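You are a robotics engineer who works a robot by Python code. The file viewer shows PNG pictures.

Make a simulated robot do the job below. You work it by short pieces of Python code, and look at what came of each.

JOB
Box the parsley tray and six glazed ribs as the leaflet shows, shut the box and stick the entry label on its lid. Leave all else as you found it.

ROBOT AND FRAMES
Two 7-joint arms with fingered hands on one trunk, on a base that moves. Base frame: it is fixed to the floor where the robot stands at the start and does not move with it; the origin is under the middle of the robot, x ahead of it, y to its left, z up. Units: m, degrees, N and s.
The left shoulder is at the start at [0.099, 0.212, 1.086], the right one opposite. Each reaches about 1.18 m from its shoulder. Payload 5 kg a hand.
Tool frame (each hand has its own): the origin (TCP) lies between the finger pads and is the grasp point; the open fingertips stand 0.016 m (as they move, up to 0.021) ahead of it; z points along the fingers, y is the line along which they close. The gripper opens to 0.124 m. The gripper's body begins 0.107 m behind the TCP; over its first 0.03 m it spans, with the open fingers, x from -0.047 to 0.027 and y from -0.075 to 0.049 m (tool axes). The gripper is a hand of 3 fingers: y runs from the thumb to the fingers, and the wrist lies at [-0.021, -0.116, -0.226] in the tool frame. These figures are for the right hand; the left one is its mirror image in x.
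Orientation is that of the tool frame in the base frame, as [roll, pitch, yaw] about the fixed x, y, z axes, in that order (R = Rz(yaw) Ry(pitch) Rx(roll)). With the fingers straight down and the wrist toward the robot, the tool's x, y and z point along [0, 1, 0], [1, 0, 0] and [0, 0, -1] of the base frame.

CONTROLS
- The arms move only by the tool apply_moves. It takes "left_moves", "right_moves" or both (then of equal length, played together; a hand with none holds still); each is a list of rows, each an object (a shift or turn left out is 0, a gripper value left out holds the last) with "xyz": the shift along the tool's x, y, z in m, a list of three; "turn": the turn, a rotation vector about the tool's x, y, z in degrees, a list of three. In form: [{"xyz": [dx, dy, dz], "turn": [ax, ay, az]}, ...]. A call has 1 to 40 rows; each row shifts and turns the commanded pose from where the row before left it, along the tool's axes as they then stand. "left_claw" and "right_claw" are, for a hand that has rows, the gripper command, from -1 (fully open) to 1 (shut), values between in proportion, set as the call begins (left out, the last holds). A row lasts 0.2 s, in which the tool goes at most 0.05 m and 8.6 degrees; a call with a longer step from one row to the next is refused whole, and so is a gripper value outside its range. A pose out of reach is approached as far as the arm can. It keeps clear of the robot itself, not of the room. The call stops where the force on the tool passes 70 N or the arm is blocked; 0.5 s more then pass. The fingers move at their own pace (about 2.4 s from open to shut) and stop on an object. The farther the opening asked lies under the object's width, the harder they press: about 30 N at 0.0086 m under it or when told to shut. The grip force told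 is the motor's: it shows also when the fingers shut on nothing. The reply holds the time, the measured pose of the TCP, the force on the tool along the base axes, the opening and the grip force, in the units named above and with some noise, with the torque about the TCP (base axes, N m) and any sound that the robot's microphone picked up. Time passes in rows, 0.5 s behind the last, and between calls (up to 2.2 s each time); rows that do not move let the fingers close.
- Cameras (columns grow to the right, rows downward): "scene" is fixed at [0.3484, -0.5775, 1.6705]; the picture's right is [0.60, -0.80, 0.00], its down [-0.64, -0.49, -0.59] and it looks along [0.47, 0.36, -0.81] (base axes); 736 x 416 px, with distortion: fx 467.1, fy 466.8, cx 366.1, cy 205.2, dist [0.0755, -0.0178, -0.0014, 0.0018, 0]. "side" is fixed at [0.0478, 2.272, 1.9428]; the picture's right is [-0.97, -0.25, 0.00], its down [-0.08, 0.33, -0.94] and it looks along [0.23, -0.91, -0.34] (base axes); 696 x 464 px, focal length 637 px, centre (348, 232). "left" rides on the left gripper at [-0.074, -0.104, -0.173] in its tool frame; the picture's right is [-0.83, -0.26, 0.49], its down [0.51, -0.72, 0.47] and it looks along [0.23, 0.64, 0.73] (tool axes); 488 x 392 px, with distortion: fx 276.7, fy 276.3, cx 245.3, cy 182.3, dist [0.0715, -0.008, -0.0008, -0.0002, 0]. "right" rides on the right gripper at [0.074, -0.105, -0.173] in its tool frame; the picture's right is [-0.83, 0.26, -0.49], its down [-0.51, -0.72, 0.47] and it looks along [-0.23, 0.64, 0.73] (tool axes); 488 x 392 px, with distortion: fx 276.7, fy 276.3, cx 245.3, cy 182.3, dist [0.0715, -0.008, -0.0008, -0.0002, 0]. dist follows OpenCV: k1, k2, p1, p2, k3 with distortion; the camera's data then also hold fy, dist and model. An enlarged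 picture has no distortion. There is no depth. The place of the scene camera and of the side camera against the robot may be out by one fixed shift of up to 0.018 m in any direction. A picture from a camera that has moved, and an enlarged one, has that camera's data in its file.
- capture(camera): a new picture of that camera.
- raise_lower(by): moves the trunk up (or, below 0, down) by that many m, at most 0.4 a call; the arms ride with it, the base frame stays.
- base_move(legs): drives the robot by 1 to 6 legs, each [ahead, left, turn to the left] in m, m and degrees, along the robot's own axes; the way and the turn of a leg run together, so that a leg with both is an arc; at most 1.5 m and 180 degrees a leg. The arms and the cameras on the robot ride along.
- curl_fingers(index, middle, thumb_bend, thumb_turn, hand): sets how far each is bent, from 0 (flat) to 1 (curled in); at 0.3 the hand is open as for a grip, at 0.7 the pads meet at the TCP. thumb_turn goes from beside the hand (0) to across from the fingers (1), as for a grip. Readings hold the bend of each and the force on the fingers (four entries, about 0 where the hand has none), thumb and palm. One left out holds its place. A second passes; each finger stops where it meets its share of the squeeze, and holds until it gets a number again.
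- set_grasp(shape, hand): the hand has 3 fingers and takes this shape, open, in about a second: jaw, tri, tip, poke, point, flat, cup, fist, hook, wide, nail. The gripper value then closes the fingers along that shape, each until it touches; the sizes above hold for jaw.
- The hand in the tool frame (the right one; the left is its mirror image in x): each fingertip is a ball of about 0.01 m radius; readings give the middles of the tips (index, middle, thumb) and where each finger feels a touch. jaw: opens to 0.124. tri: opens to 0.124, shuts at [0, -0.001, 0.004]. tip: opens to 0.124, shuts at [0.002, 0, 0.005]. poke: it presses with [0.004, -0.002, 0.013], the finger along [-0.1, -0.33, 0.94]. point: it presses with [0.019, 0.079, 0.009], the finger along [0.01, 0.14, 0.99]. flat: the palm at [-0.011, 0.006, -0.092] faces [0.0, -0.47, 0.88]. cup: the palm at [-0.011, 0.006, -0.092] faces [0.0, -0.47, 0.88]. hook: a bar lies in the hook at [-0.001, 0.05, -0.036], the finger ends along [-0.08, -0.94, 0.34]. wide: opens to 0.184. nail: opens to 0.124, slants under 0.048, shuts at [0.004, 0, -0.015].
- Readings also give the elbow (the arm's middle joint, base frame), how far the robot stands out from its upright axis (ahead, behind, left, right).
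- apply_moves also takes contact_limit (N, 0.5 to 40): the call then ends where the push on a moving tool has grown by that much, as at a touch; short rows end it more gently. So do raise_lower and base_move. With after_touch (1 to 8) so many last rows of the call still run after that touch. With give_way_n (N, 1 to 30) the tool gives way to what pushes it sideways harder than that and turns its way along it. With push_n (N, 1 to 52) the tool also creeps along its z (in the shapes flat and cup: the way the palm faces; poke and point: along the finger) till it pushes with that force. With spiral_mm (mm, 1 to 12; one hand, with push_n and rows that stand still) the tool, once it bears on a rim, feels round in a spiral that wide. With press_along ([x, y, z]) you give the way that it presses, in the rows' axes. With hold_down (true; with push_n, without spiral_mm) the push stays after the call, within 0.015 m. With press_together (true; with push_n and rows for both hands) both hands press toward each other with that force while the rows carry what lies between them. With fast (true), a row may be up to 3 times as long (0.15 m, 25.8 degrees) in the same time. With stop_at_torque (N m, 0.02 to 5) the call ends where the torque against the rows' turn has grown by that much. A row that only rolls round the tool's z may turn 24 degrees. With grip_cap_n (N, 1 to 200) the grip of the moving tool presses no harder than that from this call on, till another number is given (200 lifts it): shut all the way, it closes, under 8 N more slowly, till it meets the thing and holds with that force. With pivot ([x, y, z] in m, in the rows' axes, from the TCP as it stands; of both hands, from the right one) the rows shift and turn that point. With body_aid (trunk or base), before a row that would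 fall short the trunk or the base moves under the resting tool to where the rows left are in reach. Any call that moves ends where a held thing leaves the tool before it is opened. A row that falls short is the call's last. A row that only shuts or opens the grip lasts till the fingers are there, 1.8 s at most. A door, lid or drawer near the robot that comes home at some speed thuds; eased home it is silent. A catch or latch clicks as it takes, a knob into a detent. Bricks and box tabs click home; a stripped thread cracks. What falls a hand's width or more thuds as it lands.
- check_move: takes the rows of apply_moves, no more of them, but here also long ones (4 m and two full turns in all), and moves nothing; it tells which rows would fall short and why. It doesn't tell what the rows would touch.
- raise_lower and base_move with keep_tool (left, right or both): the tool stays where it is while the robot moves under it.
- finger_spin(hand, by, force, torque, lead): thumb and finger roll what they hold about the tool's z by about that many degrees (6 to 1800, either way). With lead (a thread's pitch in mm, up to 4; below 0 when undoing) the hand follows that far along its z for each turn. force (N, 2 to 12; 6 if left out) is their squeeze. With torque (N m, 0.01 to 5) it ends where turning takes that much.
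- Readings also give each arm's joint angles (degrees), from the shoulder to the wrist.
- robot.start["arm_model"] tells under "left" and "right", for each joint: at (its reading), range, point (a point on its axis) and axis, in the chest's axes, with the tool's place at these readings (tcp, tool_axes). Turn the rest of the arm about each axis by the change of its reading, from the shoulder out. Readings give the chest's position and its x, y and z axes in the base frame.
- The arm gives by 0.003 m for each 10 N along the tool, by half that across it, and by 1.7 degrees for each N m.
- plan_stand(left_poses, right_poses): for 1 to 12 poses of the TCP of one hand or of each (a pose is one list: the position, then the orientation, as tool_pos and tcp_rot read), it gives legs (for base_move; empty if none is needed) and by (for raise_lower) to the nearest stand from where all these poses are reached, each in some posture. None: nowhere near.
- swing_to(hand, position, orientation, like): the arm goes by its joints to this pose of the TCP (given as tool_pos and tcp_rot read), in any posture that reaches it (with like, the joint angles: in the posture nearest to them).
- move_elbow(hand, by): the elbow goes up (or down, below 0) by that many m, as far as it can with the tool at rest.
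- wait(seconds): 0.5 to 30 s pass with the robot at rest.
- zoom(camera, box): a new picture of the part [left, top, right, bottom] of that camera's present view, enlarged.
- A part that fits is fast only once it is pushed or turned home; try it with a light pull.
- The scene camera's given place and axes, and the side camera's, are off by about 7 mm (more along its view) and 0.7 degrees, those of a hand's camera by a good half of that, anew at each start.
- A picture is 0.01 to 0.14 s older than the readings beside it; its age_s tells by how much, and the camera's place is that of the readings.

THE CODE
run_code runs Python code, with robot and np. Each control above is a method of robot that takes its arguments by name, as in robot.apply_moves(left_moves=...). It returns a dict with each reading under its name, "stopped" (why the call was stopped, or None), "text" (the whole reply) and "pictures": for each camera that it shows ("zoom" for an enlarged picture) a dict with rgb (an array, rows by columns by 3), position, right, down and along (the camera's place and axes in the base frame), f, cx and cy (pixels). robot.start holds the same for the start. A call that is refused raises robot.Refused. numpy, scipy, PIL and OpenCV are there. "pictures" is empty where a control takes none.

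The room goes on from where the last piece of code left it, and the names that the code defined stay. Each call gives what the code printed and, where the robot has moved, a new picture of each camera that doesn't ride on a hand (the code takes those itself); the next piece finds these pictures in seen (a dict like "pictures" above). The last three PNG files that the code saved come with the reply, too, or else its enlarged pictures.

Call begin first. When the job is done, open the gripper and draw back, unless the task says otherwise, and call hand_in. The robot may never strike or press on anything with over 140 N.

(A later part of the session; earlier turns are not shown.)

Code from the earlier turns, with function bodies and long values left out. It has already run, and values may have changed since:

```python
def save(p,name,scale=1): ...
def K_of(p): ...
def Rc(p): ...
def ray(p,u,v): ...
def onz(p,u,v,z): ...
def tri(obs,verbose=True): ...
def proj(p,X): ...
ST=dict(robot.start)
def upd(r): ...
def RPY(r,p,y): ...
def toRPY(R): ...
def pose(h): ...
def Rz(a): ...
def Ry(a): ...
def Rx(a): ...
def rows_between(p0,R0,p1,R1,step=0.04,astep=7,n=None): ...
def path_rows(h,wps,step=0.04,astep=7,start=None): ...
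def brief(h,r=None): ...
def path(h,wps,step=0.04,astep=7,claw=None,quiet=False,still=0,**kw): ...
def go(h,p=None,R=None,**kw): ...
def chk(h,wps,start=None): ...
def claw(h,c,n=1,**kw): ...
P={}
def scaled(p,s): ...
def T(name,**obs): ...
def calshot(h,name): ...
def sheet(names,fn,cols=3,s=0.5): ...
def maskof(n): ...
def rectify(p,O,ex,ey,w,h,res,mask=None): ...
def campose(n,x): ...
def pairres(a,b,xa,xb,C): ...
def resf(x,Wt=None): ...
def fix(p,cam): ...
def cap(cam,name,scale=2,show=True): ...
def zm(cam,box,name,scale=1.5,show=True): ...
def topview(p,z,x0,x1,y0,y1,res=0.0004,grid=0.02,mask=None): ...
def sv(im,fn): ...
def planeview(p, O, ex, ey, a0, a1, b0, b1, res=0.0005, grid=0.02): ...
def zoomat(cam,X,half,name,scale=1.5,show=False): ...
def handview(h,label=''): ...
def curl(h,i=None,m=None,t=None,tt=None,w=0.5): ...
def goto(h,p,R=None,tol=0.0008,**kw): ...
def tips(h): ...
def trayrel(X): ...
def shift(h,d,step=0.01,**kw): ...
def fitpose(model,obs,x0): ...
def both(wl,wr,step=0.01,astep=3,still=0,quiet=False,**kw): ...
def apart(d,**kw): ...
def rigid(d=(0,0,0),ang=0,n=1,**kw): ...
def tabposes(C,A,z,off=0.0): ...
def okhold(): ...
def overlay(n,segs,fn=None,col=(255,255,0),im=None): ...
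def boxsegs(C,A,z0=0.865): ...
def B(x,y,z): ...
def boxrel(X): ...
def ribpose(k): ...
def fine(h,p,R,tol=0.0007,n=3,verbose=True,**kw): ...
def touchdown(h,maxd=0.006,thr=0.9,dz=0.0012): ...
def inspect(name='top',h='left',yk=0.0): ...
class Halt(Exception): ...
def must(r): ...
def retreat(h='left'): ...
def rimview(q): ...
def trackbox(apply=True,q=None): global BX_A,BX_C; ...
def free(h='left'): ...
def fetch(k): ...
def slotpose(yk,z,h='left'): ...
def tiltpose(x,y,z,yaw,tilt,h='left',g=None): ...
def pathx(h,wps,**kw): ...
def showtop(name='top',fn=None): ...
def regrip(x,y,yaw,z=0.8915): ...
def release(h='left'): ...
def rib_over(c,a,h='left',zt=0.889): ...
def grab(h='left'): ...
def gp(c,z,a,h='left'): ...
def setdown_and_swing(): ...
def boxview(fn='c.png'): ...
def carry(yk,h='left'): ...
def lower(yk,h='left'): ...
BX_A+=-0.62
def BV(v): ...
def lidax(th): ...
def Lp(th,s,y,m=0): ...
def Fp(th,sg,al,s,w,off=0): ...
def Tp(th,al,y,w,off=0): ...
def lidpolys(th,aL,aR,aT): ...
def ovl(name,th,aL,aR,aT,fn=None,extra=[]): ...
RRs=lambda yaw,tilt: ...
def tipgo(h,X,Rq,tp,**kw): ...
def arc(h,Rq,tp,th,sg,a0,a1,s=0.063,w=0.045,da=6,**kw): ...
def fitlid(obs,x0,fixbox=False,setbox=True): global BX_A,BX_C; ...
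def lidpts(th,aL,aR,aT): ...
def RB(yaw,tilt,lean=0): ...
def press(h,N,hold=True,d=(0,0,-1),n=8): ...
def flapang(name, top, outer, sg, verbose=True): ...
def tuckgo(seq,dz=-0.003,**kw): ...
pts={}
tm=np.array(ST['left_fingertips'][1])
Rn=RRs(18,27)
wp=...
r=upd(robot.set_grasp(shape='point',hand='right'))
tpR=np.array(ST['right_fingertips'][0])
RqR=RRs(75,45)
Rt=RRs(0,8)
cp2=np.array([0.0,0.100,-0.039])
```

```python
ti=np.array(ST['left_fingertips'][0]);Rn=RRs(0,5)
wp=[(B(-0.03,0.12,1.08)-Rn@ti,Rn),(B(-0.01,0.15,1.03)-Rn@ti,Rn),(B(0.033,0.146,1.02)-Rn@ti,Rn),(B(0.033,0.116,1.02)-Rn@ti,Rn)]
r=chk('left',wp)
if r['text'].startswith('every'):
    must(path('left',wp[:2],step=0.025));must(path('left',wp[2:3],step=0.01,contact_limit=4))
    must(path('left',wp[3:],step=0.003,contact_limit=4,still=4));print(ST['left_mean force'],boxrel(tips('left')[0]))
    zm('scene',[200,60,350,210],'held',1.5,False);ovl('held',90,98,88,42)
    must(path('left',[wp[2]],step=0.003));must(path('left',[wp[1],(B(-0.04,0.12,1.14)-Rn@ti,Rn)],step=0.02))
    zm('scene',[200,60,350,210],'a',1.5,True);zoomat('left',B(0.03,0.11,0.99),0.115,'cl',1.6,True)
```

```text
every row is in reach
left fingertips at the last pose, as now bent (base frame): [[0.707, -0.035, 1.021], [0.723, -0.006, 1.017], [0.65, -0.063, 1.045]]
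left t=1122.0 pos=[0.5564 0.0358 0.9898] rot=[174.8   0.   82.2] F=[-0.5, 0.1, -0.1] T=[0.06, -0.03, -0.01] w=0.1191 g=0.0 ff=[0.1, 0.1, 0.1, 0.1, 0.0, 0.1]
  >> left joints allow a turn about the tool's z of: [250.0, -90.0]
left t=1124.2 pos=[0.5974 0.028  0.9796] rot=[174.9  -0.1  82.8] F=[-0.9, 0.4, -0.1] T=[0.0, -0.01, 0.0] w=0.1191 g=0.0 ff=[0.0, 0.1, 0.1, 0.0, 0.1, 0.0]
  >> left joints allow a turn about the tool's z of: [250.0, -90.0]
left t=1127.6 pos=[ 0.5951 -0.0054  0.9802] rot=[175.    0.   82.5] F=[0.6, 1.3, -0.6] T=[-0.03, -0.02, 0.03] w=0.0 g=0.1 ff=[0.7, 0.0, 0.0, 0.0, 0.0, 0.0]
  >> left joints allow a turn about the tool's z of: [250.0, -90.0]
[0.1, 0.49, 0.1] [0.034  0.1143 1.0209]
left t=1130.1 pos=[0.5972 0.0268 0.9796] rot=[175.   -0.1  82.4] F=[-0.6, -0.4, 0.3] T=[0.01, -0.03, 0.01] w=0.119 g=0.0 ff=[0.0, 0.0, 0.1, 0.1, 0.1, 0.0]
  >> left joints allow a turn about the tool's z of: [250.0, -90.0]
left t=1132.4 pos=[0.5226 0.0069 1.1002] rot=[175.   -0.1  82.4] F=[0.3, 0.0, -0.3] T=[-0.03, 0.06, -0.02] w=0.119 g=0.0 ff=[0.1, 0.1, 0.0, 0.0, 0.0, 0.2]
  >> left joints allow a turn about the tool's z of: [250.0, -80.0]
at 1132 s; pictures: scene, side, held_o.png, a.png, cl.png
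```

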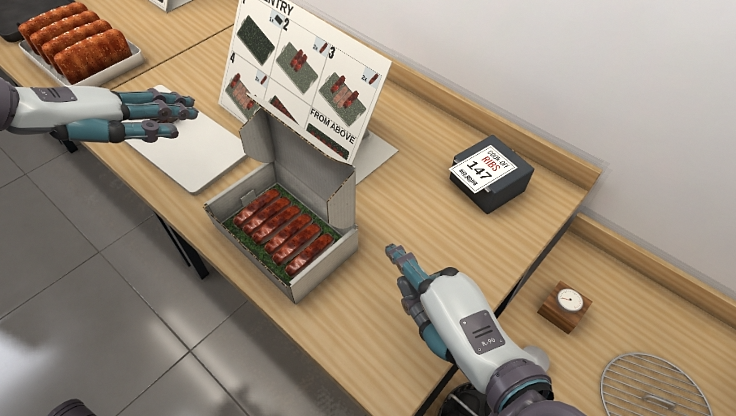

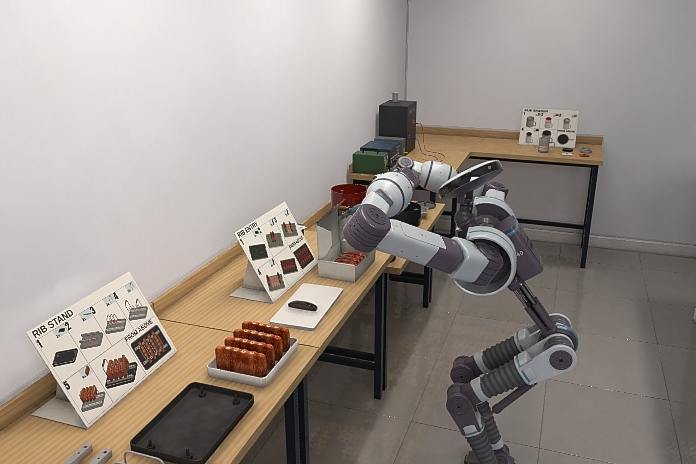

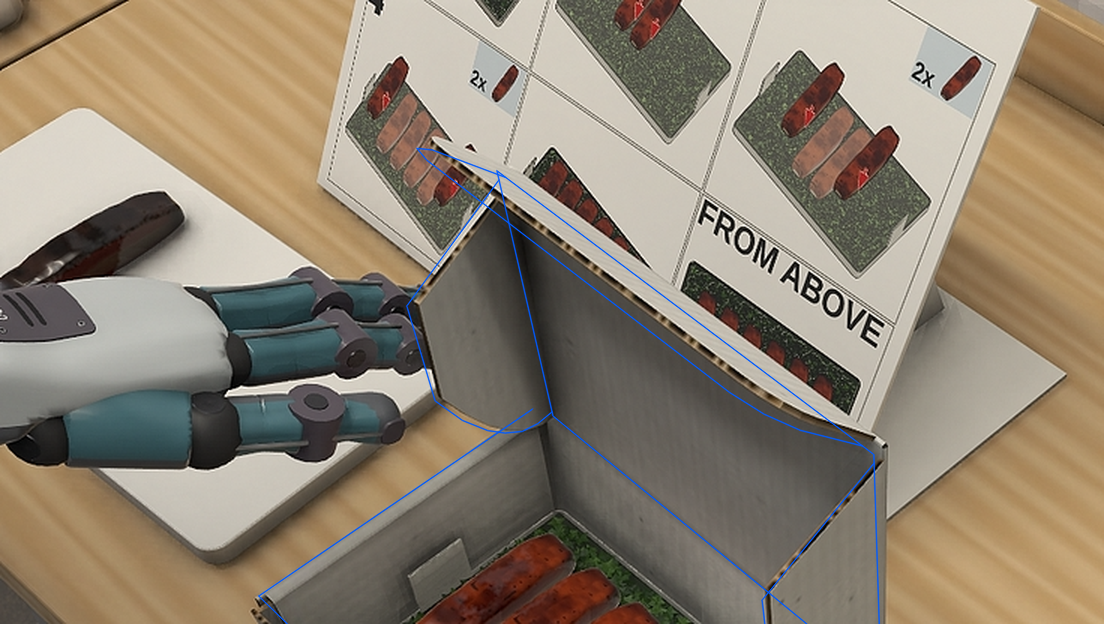

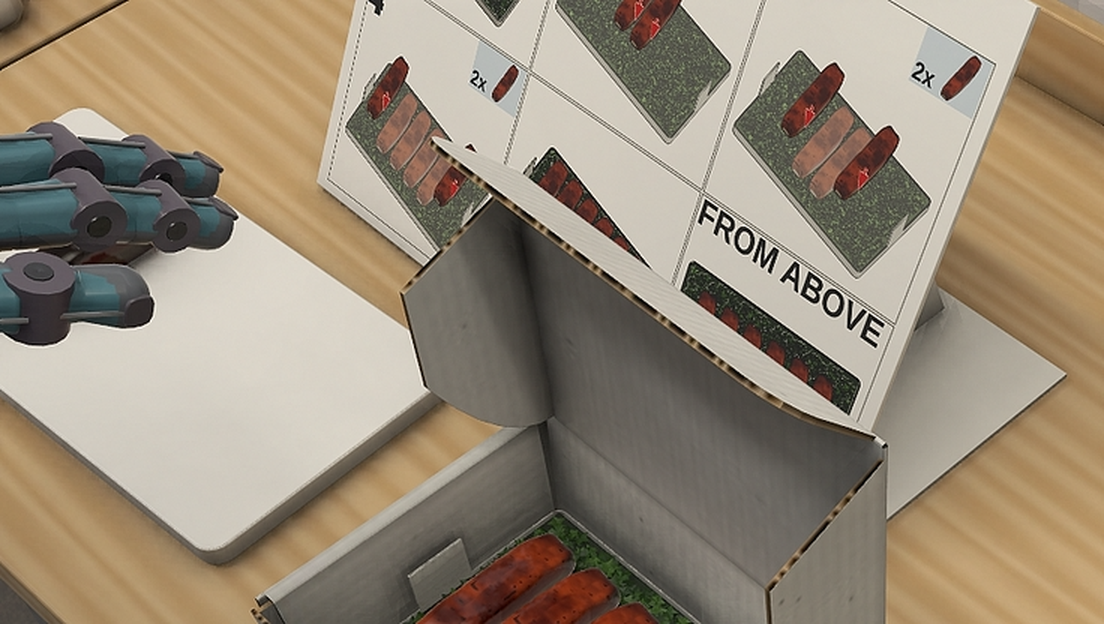

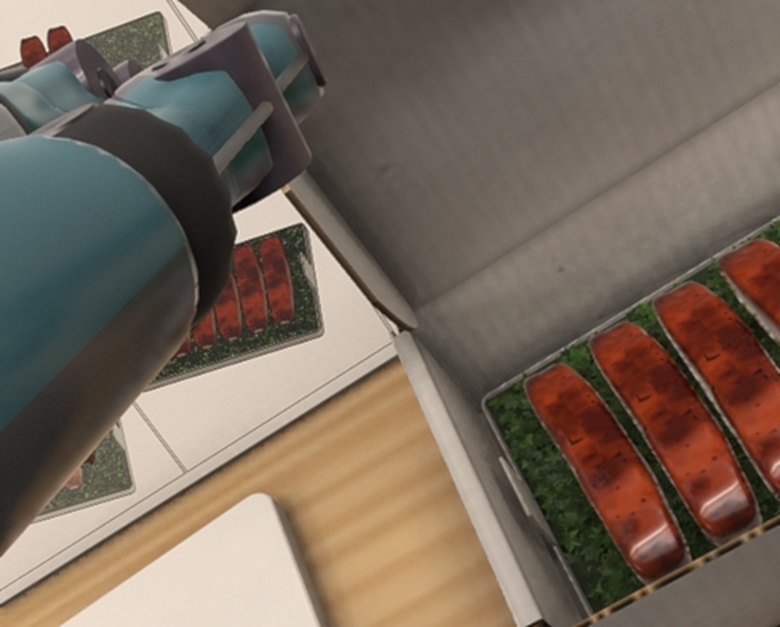

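```python
X=T('fL',a=(403,293),cl=(287,189));print(boxrel(X))
print('g',boxrel(onz(P['cl'],380,303,1.0035)),'f',boxrel(onz(P['cl'],287,189,1.0601)),boxrel(onz(P['a'],403,293,1.0601)))
print('wall',boxrel(onz(P['cl'],453,482,0.936)),boxrel(onz(P['cl'],474,478,0.936)),'tab',boxrel(onz(P['cl'],501,459,0.904)))
```

```text
fL                     [ 0.699  -0.0386  1.0625] [0.2 0.2]
[0.025  0.1111 1.0625]
g [0.0223 0.1102 1.0035] f [0.029  0.1119 1.0601] [0.026  0.1132 1.0601]
wall [-0.009   0.1255  0.936 ] [-0.0123  0.1176  0.936 ] tab [0.0146 0.1099 0.904 ]
at 1132 s; pictures: none, as the robot has not moved
```

```python
tm=np.array(ST['left_fingertips'][1]);Rn=RRs(12,8)
wp=[(B(-0.03,0.09,1.08)-Rn@tm,Rn),(B(-0.01,0.09,1.03)-Rn@tm,Rn),(B(0.033,0.091,1.02)-Rn@tm,Rn),(B(0.033,0.1045,1.02)-Rn@tm,Rn)]
r=chk('left',wp)
if r['text'].startswith('every'):
    must(path('left',wp[:2],step=0.025));must(path('left',wp[2:3],step=0.01,contact_limit=4))
    must(path('left',wp[3:],step=0.002,contact_limit=4,still=2));print(ST['left_mean force'],boxrel(tips('left')[1]))
    must(path('left',[wp[2]],step=0.004));Rn=RRs(0,5);must(path('left',[wp[1],(B(-0.04,0.12,1.14)-Rn@ti,Rn)],step=0.02))
    zm('scene',[200,60,350,210],'a',1.5,True);zoomat('left',B(0.03,0.11,0.99),0.115,'cl',1.6,True)
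```

```text
every row is in reach
left fingertips at the last pose, as now bent (base frame): [[0.696, -0.077, 1.022], [0.707, -0.044, 1.018], [0.646, -0.115, 1.044]]
left t=1134.5 pos=[ 0.5371 -0.0786  0.9871] rot=[172.5   0.   94.7] F=[0.9, 0.2, 0.5] T=[-0.02, 0.03, -0.02] w=0.119 g=0.0 ff=[0.0, 0.0, 0.0, 0.1, 0.0, 0.0]
  >> left joints allow a turn about the tool's z of: [280.0, -60.0]
left t=1136.7 pos=[ 0.5804 -0.0848  0.9777] rot=[171.9   0.2  94.7] F=[-0.5, 0.4, 0.5] T=[-0.04, 0.02, -0.03] w=0.119 g=0.0 ff=[0.1, 0.0, 0.1, 0.0, 0.1, 0.0]
  >> left joints allow a turn about the tool's z of: [270.0, -70.0]
left t=1138.7 pos=[ 0.5813 -0.0729  0.9794] rot=[171.8   0.2  94.7] F=[0.5, -0.8, -0.1] T=[0.03, -0.01, -0.01] w=0.119 g=0.1 ff=[0.0, 0.0, 0.0, 0.0, 0.0, 0.0]
  >> left joints allow a turn about the tool's z of: [270.0, -70.0]
[-0.01, -0.11, 0.07] [0.0327 0.1038 1.022 ]
left t=1140.0 pos=[ 0.5788 -0.0839  0.977 ] rot=[172.1  -0.2  94.7] F=[-0.3, 0.7, 0.5] T=[-0.04, 0.02, -0.02] w=0.119 g=0.0 ff=[0.0, 0.1, 0.1, 0.1, 0.1, 0.0]
  >> left joints allow a turn about the tool's z of: [270.0, -70.0]
left t=1143.3 pos=[0.5228 0.0112 1.0973] rot=[175.   -0.2  82.4] F=[-0.3, 0.2, 0.9] T=[0.02, 0.04, 0.04] w=0.119 g=0.0 ff=[0.0, 0.0, 0.1, 0.0, 0.0, 0.0]
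  >> left joints allow a turn about the tool's z of: [250.0, -80.0]
at 1143 s; pictures: scene, side, a.png, cl.png
```

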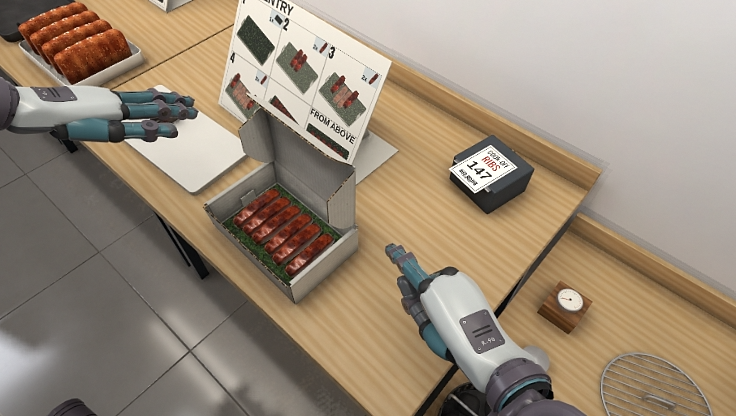

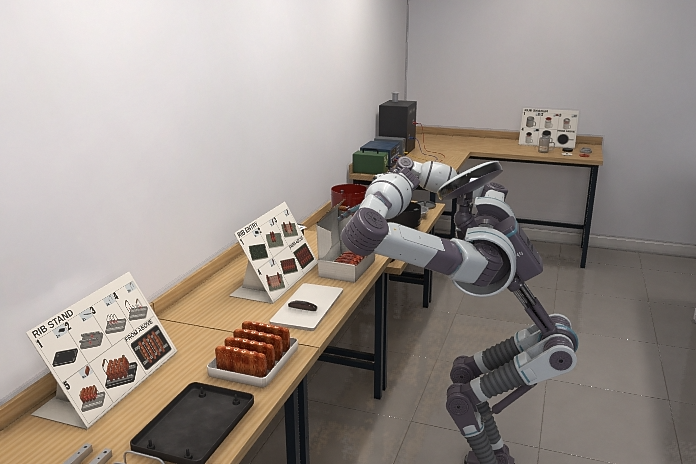

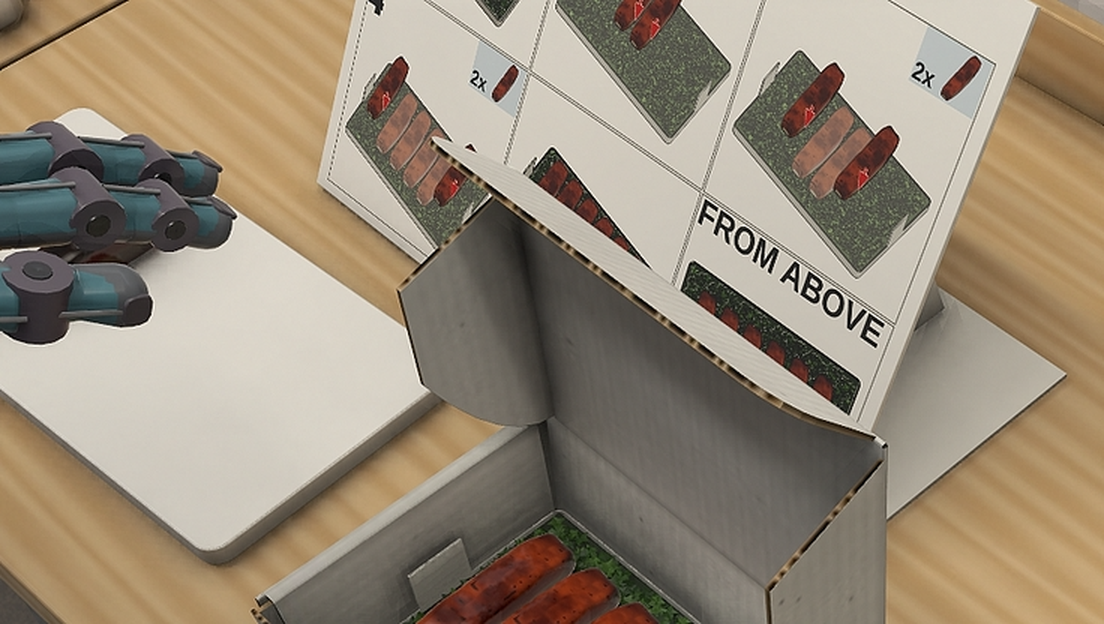

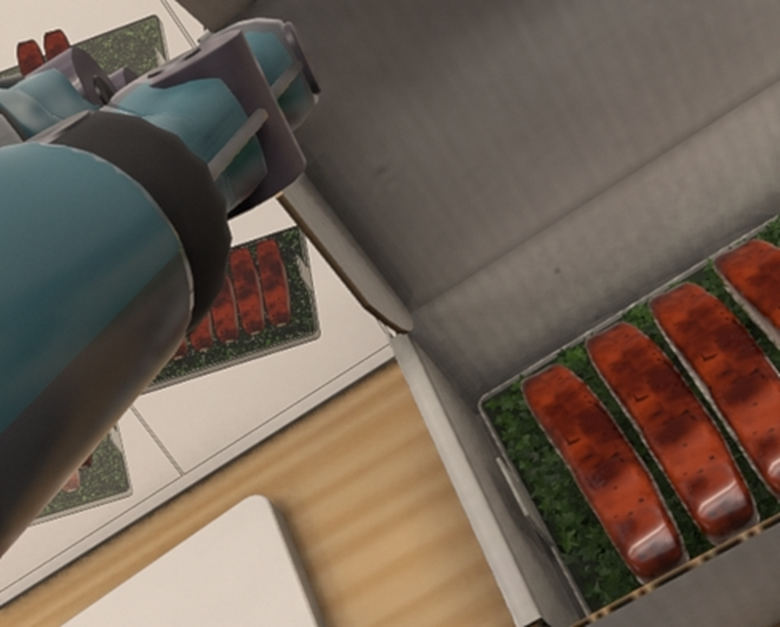

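```python
print(boxrel(onz(P['a'],399,289,1.0625)))
Rn=RRs(12,8)
wp=[(B(-0.03,0.09,1.08)-Rn@tm,Rn),(B(-0.01,0.09,1.03)-Rn@tm,Rn),(B(0.033,0.093,1.02)-Rn@tm,Rn),(B(0.033,0.1072,1.02)-Rn@tm,Rn)]
must(path('left',wp[:2],step=0.025));must(path('left',wp[2:3],step=0.01,contact_limit=4))
must(path('left',wp[3:],step=0.002,contact_limit=4,still=2));print(ST['left_mean force'],boxrel(tips('left')[1]))
must(path('left',[wp[2]],step=0.004));Rn=RRs(0,5);must(path('left',[wp[1],(B(-0.04,0.12,1.14)-Rn@ti,Rn)],step=0.02))
zm('scene',[200,60,350,210],'a',1.5,True)
```

```text
[0.0251 0.114  1.0625]
left t=1146.1 pos=[ 0.5365 -0.083   0.9899] rot=[171.9   0.   94.1] F=[-0.6, 0.4, -0.1] T=[-0.01, -0.01, 0.0] w=0.119 g=0.0 ff=[0.0, 0.0, 0.0, 0.0, 0.0, 0.0]
  >> left joints allow a turn about the tool's z of: [280.0, -60.0]
left t=1148.3 pos=[ 0.5823 -0.0809  0.9787] rot=[171.9  -0.1  94.7] F=[-0.1, 0.3, -0.4] T=[0.0, 0.02, -0.01] w=0.119 g=0.0 ff=[0.0, 0.0, 0.0, 0.1, 0.0, 0.1]
  >> left joints allow a turn about the tool's z of: [270.0, -70.0]
left t=1150.1 pos=[ 0.5822 -0.0689  0.9757] rot=[172.4   0.3  94.5] F=[0.0, 0.5, 0.0] T=[-0.02, 0.0, -0.04] w=0.119 g=0.1 ff=[0.1, 0.1, 0.0, 0.1, 0.0, 0.0]
  >> left joints allow a turn about the tool's z of: [270.0, -70.0]
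[0.21, 0.25, 0.01] [0.0336 0.1076 1.0169]
left t=1151.3 pos=[ 0.5757 -0.0836  0.9779] rot=[171.9  -0.1  94.6] F=[0.4, 0.1, -1.0] T=[0.05, 0.01, 0.0] w=0.119 g=0.0 ff=[0.1, 0.0, 0.0, 0.1, 0.0, 0.0]
  >> left joints allow a turn about the tool's z of: [270.0, -70.0]
left t=1153.9 pos=[0.5253 0.0093 1.1013] rot=[174.7  -0.3  82.9] F=[0.1, 0.8, -0.5] T=[-0.01, 0.01, 0.03] w=0.119 g=0.1 ff=[0.0, 0.0, 0.0, 0.1, 0.0, 0.1]
  >> left joints allow a turn about the tool's z of: [250.0, -80.0]
at 1154 s; pictures: scene, side, a.png
```

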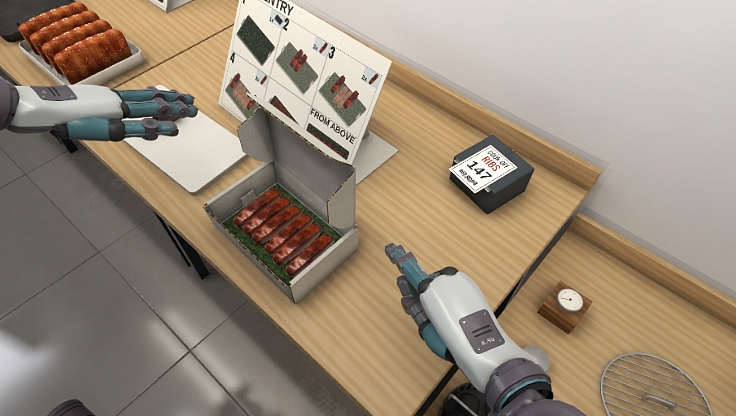

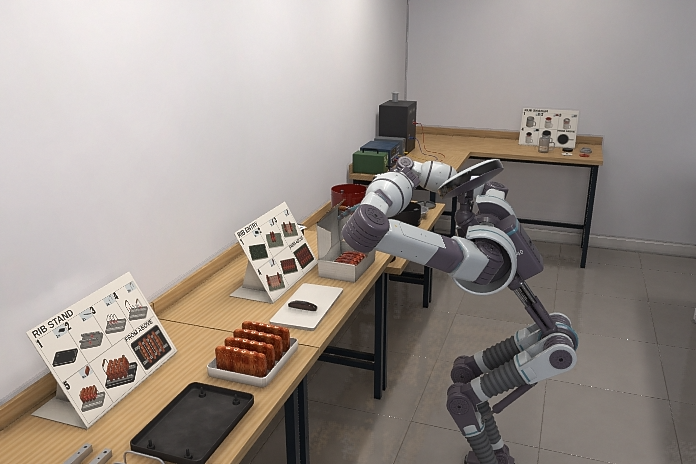

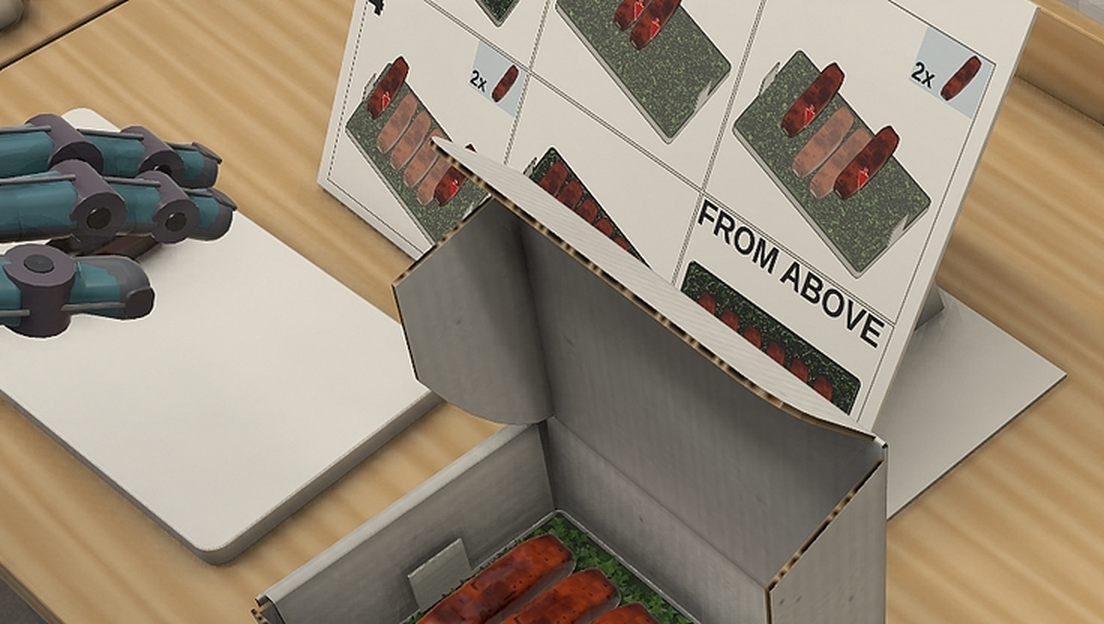

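```python
cp2=np.array([0.0,0.098,-0.0385]);YL=0.04
def lidpose(t,dr=0.0):
    tilt=np.interp(t,[0,30,60,90],[10,10,20,20]);Rq=RRs(8,tilt)
    return (B(*Lp(t,0.157+dr,YL,-0.001))-Rq@cp2,Rq)
p0,R0=lidpose(91)
r=chk('left',[(p0+[-0.08,0,0.10],R0),(p0+[0,0,0.06],R0)]+[lidpose(t) for t in (91,70,50,30,15,0)])
if r['text'].startswith('every'):
    must(path('left',[(p0+[-0.08,0,0.10],R0),(p0+[0,0,0.06],R0)]))
    r=go('left',p0+[0,0,-0.008],R0,step=0.003,contact_limit=6,still=3)
    p,R=pose('left');print(boxrel(p+R@cp2),ST['left_touch'],ST['left_finger forces'])
    must(tipgo('right',B(-0.06,-0.26,1.03),RqR,tpR))
    cap('right','b',2,False);ovl('b',90,86,88,70)
```

```text
every row is in reach
left fingertips at the last pose, as now bent (base frame): [[0.611, -0.115, 0.932], [0.624, -0.083, 0.928], [0.558, -0.149, 0.951]]
left t=1155.8 pos=[ 0.6715 -0.1189  1.0835] rot=[160.3  -0.2  90.5] F=[-0.6, 0.4, 0.5] T=[-0.01, 0.0, -0.02] w=0.119 g=0.0 ff=[0.0, 0.0, 0.0, 0.1, 0.1, 0.0]
  >> left joints allow a turn about the tool's z of: [250.0, -80.0]
left t=1161.0 pos=[ 0.6696 -0.1203  1.0237] rot=[159.3   0.9  90.2] F=[-0.6, 0.7, 3.8] T=[-0.25, -0.26, 0.0] w=0.119 g=0.1 ff=[0.7, 0.1, 0.0, 0.0, 5.0, 0.0]
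  STOPPED: stopped in row 23 (left hand): the force on the tool changed by as much as was asked; the commanded pose now lies on the row's line, as far along as the tool got
  >> left joints allow a turn about the tool's z of: [260.0, -80.0]
  >> stopped in row 23 (left hand): the force on the tool changed by as much as was asked; the commanded pose now lies on the row's line, as far along as the tool got
[0.0837 0.0377 1.0943] [[-0.0162, 0.1101, -0.0267], None, [-0.0342, 0.0348, -0.0755]] [0.7, 0.1, 0.0, 0.0, 5.0, 0.0]
right t=1162.9 pos=[ 0.5616 -0.4558  0.9751] rot=[135.    0.  157.5] F=[0.8, -0.4, 0.2] T=[-0.01, 0.05, -0.01] w=0.0003 g=0.0 ff=[0.0, 0.0, 0.0, 0.0, 0.1, 0.1]
  >> right joints allow a turn about the tool's z of: [210.0, -20.0]
at 1163 s; pictures: scene, side, b_o.png
```

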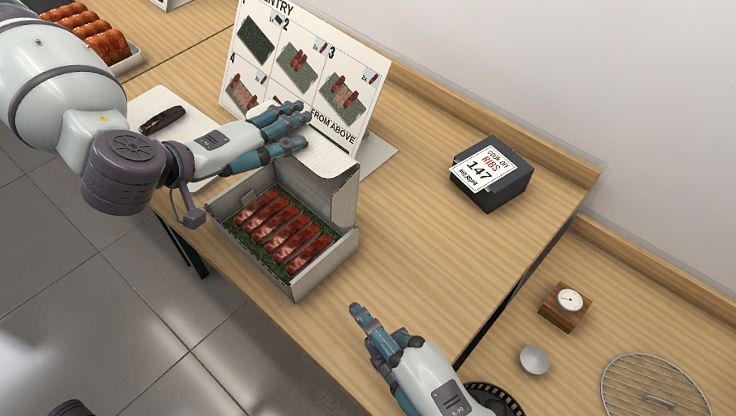

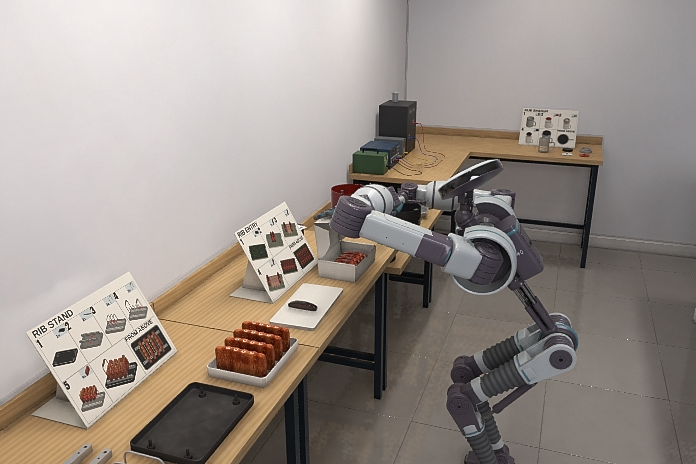

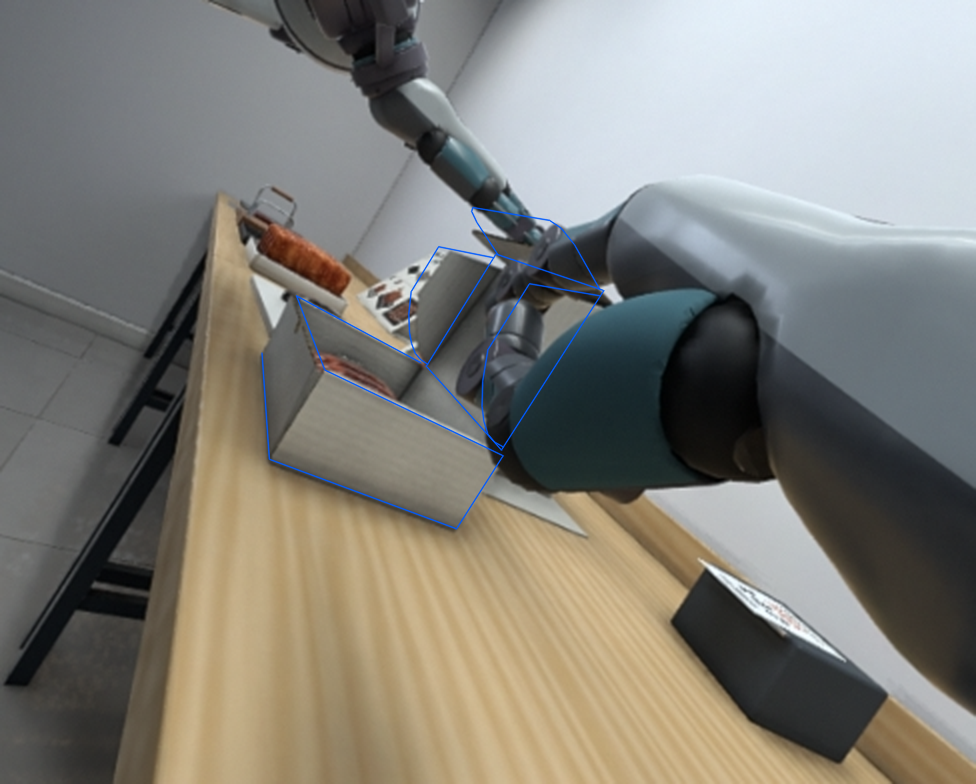

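```python
zoomat('scene',B(0.06,0,1.06),0.11,'a',1.5,False);ovl('a',97,86,88,80);zoomat('side',B(0.04,0.05,1.04),0.15,'d',1.5,False);ovl('d',97,86,88,80)
print(ST['left_touch'],ST['left_finger forces'],ST['left_force'])
```

```text
[[-0.0153, 0.1093, -0.0287], None, [-0.0434, 0.0433, -0.0634]] [0.8, 0.1, 0.1, 0.0, 3.6, 0.1] [-1.1, 0.1, 4.5]
at 1163 s; pictures: a_o.png, d_o.png
```

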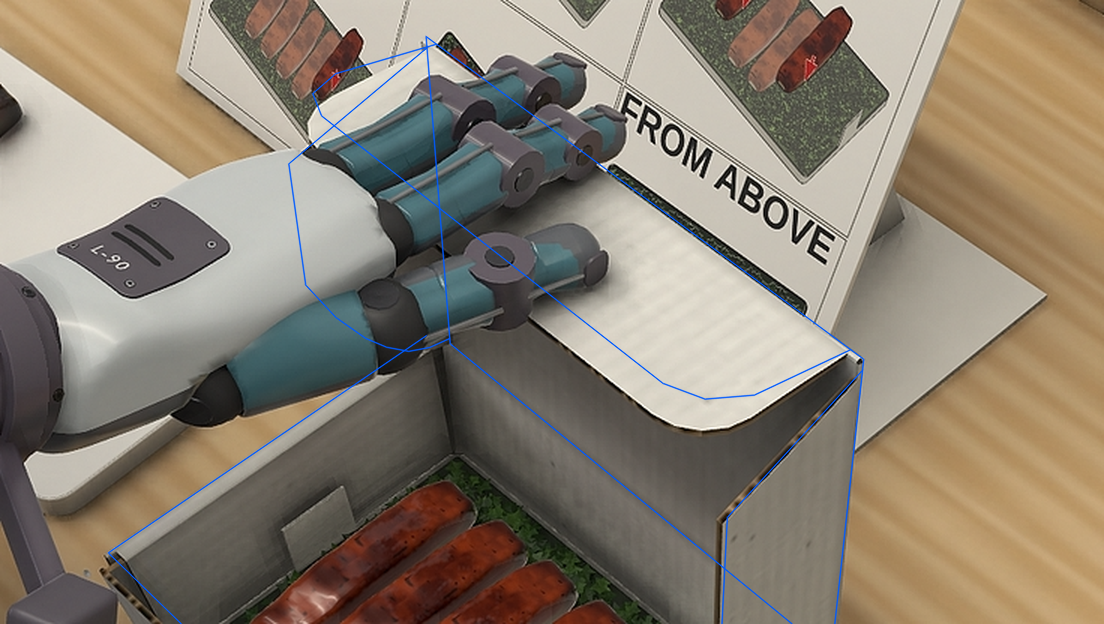

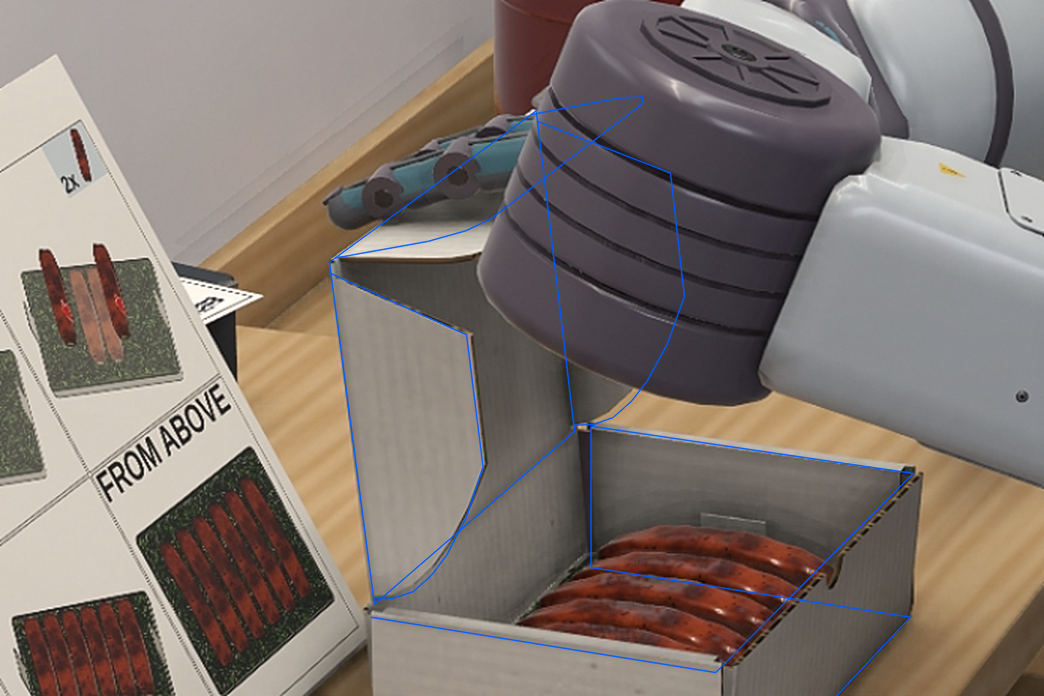

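```python
must(shift('left',[0,0,0.03],step=0.01))
p0,R0=lidpose(98)
must(go('left',p0+[0,0,0.03],R0,step=0.01))
r=go('left',p0+[0,0,-0.006],R0,step=0.003,contact_limit=7,still=3)
p,R=pose('left');print(boxrel(p+R@cp2),ST['left_touch'],ST['left_finger forces'])
def lower(t0,t1,dr,lim=10):
    n=max(1,int(np.ceil(abs(t1-t0)/3)))
    r=path('left',[lidpose(t,dr) for t in np.linspace(t0,t1,n+1)[1:]],step=0.005,still=4,contact_limit=lim,quiet=True)
    F=Rz(-BX_A)@np.array(ST.get('left_mean force') or ST['left_force']);p,R=pose('left')
    print(t1,'dr',round(dr,4),'cp',boxrel(p+R@cp2),'F',F.round(1),ST['left_touch'],ST['left_finger forces'],[l for l in r['text'].split('\n') if 'sound' in l or 'click' in l]);return r,F
dr=-0.002;t=98
for t1 in (90,82,75):
    r,F=lower(t,t1,dr);t=t1;must(r)
    if F[0]>0.9: dr-=0.0015
    if F[0]<-2.5: dr+=0.0015
zoomat('scene',B(0.03,0,1.0),0.14,'a',1.5,False);ovl('a',t,86,88,70)
```

```text
left t=1164.3 pos=[ 0.6709 -0.1189  1.0523] rot=[159.8   0.6  90.5] F=[0.0, 0.4, 0.3] T=[0.02, -0.01, -0.07] w=0.119 g=0.1 ff=[0.1, 0.1, 0.0, 0.0, 0.0, 0.0]
  >> left joints allow a turn about the tool's z of: [260.0, -80.0]
left t=1165.3 pos=[ 0.6914 -0.1212  1.0502] rot=[160.6  -0.1  90.4] F=[-0.2, -0.6, -0.4] T=[0.0, 0.0, 0.0] w=0.119 g=0.0 ff=[0.1, 0.0, 0.0, 0.0, 0.0, 0.0]
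  >> left joints allow a turn about the tool's z of: [250.0, -80.0]
left t=1168.6 pos=[ 0.6901 -0.12    1.0218] rot=[159.4   0.3  90.2] F=[-0.6, 0.0, 3.3] T=[-0.16, -0.23, -0.06] w=0.119 g=0.0 ff=[0.0, 0.1, 0.0, 0.0, 5.0, 0.0]
  >> left joints allow a turn about the tool's z of: [260.0, -80.0]
[0.1042 0.0399 1.0923] [None, None, [-0.0434, 0.0413, -0.0622]] [0.0, 0.1, 0.0, 0.0, 5.0, 0.0]
90 dr -0.002 cp [0.0853 0.0401 1.0913] F [-0.   0.8  3.7] [None, None, [-0.0504, 0.0662, -0.0485]] [0.0, 0.0, 0.0, 0.0, 4.3, 0.0] []
82 dr -0.002 cp [0.0619 0.0402 1.0905] F [0.4 0.4 2. ] [None, None, [-0.052, 0.0651, -0.0485]] [0.0, 0.0, 0.1, 0.0, 2.4, 0.0] []
75 dr -0.002 cp [0.0437 0.0395 1.086 ] F [ 0.5 -0.   2.1] [None, None, [-0.0494, 0.0662, -0.0494]] [0.0, 0.1, 0.1, 0.0, 1.8, 0.0] []
at 1176 s; pictures: scene, side, a_o.png
```

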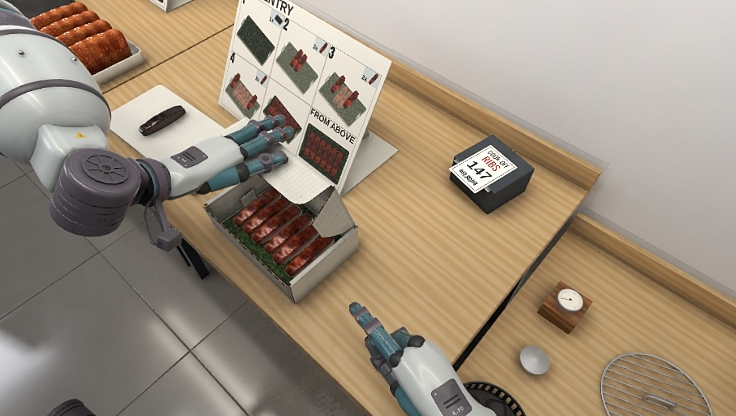

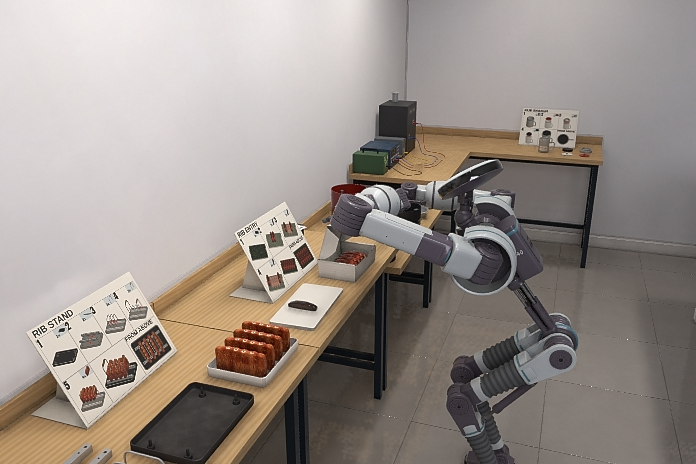

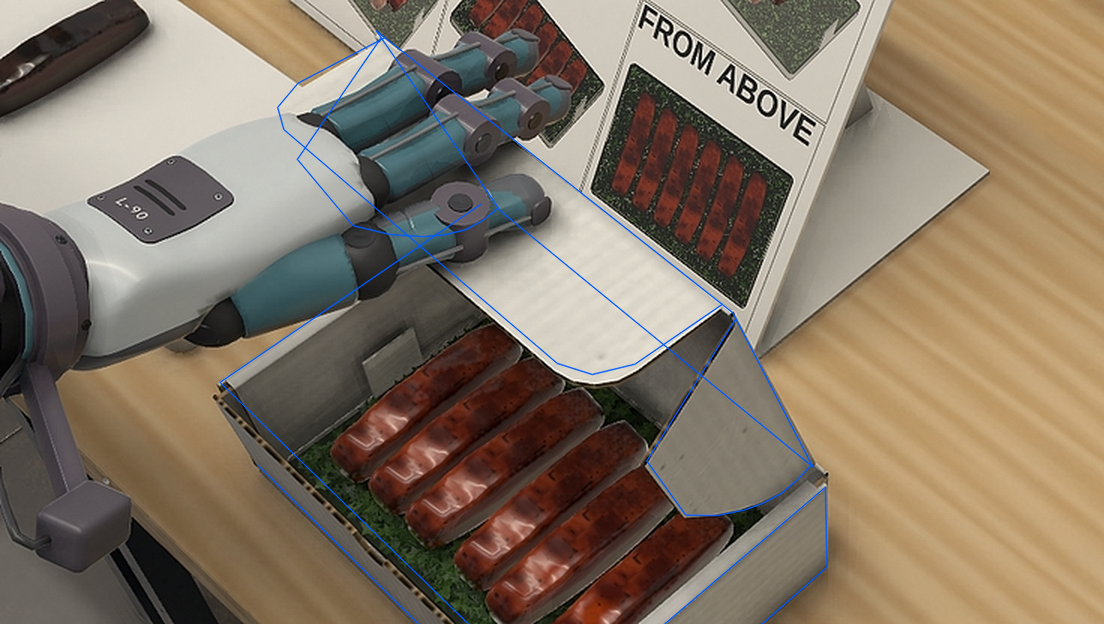

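```python
dr=-0.004
for t1 in (68,61,54,47):
    r,F=lower(t,t1,dr,lim=7);t=t1;must(r)
    if F[0]>0.9: dr-=0.0015
    if F[0]<-2.0: dr+=0.0015
zoomat('scene',B(0.03,0,0.97),0.14,'a',1.5,False);ovl('a',t,88,89,60);zoomat('side',B(0.02,0.1,0.97),0.12,'d',1.5,True)
```

```text
68 dr -0.004 cp [0.0264 0.0393 1.0776] F [ 0.5 -0.7  2. ] [[-0.0153, 0.0988, -0.0398], None, [-0.0506, 0.0667, -0.0485]] [0.6, 0.0, 0.0, 0.0, 1.5, 0.0] []
61 dr -0.004 cp [0.0092 0.0393 1.0727] F [0.2 0.4 2.7] [[-0.0156, 0.0998, -0.0367], None, [-0.0529, 0.066, -0.048]] [2.5, 0.0, 0.0, 0.0, 0.3, 0.0] []
54 dr -0.004 cp [-0.0064  0.0414  1.0635] F [-0.1 -0.8  2.7] [[-0.0162, 0.0995, -0.0371], None, None] [2.3, 0.1, 0.0, 0.0, 0.0, 0.1] []
47 dr -0.004 cp [-0.0209  0.0395  1.049 ] F [0.3 0.2 1.9] [[-0.0163, 0.097, -0.0389], None, None] [1.3, 0.0, 0.0, 0.1, 0.0, 0.0] []
at 1185 s; pictures: scene, side, a_o.png, d.png
```

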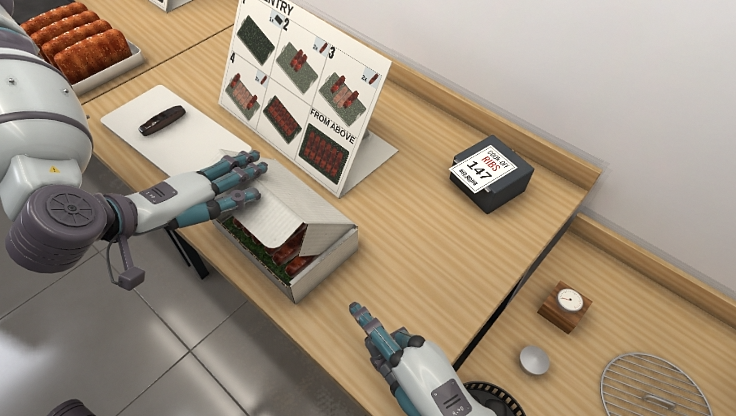

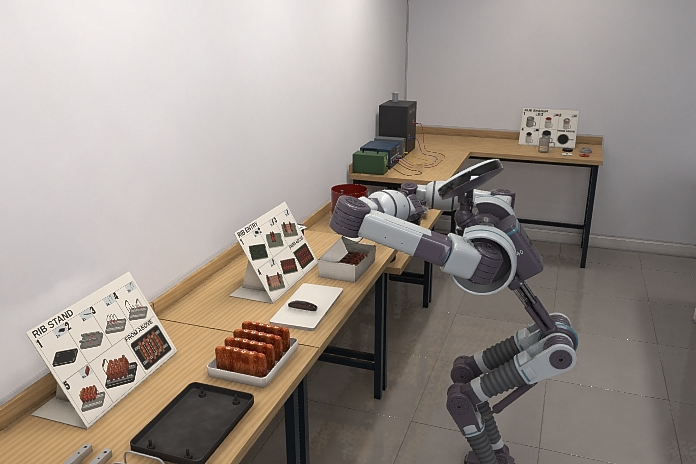

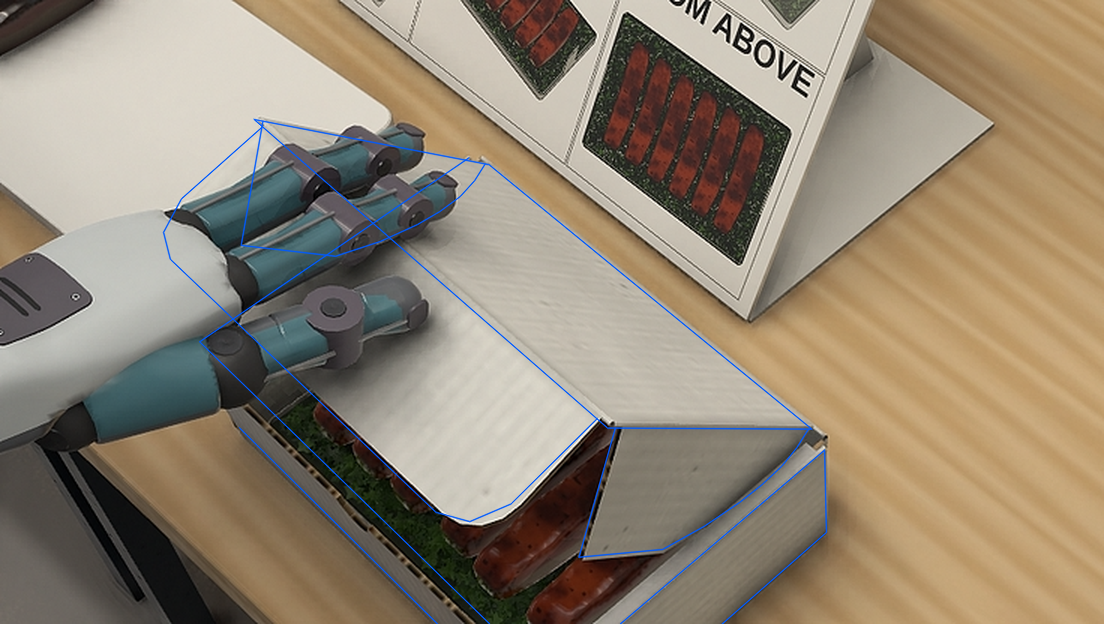

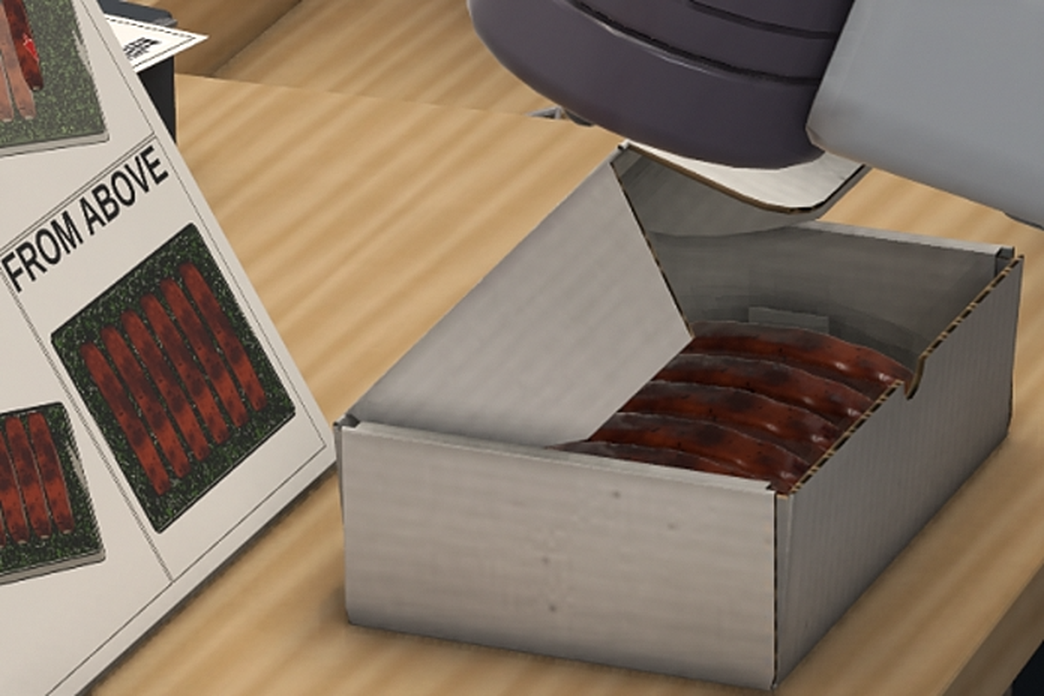

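```python
for t1 in (40,34,28):
    r,F=lower(t,t1,dr,lim=7);t=t1;must(r)
def tkp(th,al,w=0.042,y=-0.075): return (B(*Tp(th,al,y,w,0.0115))-RqR@tpR,RqR)
print(Tp(28,45,-0.075,0.042,0.0115),ST['left_elbow'])
must(path('right',[(B(-0.105,-0.16,1.03)-RqR@tpR,RqR)],step=0.02));must(path('right',[tkp(28,42)],step=0.01,contact_limit=4))
print(ST['right_elbow'],ST['right_joint angles'])
zoomat('scene',B(-0.03,-0.03,0.97),0.13,'a',1.5,False);ovl('a',t,88,89,62);cap('right','b',2,False);ovl('b',t,88,89,62)
```

```text
40 dr -0.004 cp [-0.031   0.0403  1.0347] F [0.2 0.3 2.2] [[-0.0164, 0.0958, -0.0402], None, None] [1.4, 0.0, 0.0, 0.1, 0.0, 0.0] []
34 dr -0.004 cp [-0.0431  0.0392  1.0242] F [0.8 0.2 0.6] [[-0.0151, 0.099, -0.0379], None, None] [1.1, 0.1, 0.0, 0.1, 0.0, 0.0] []
28 dr -0.004 cp [-0.0538  0.0406  1.0089] F [ 0.6 -0.2  0.8] [[-0.0147, 0.1134, -0.0237], [0.0162, 0.1267, -0.0169], None] [0.7, 0.3, 0.0, 0.0, 0.1, 0.0] []
[-0.0974 -0.075   1.0085] [0.5396, 0.3188, 1.2363]
right t=1193.5 pos=[ 0.5319 -0.3467  0.9743] rot=[135.    0.  157.4] F=[0.2, -0.1, -0.4] T=[0.02, 0.02, 0.03] w=0.0003 g=0.0 ff=[0.1, 0.0, 0.0, 0.0, 0.0, 0.1]
  >> right joints allow a turn about the tool's z of: [60.0, -130.0]
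right t=1197.5 pos=[ 0.5491 -0.2669  0.9588] rot=[135.    0.  157.5] F=[-0.9, -0.7, -0.5] T=[-0.02, 0.04, -0.02] w=0.0003 g=0.0 ff=[0.0, 0.0, 0.0, 0.0, 0.1, 0.1]
  >> right joints allow a turn about the tool's z of: [30.0, -10.0]
[0.0801, -0.6921, 1.06] [149.6, 97.2, -118.6, 127.0, 164.4, -37.1, -83.4]
at 1197 s; pictures: scene, side, a_o.png, b_o.png
```

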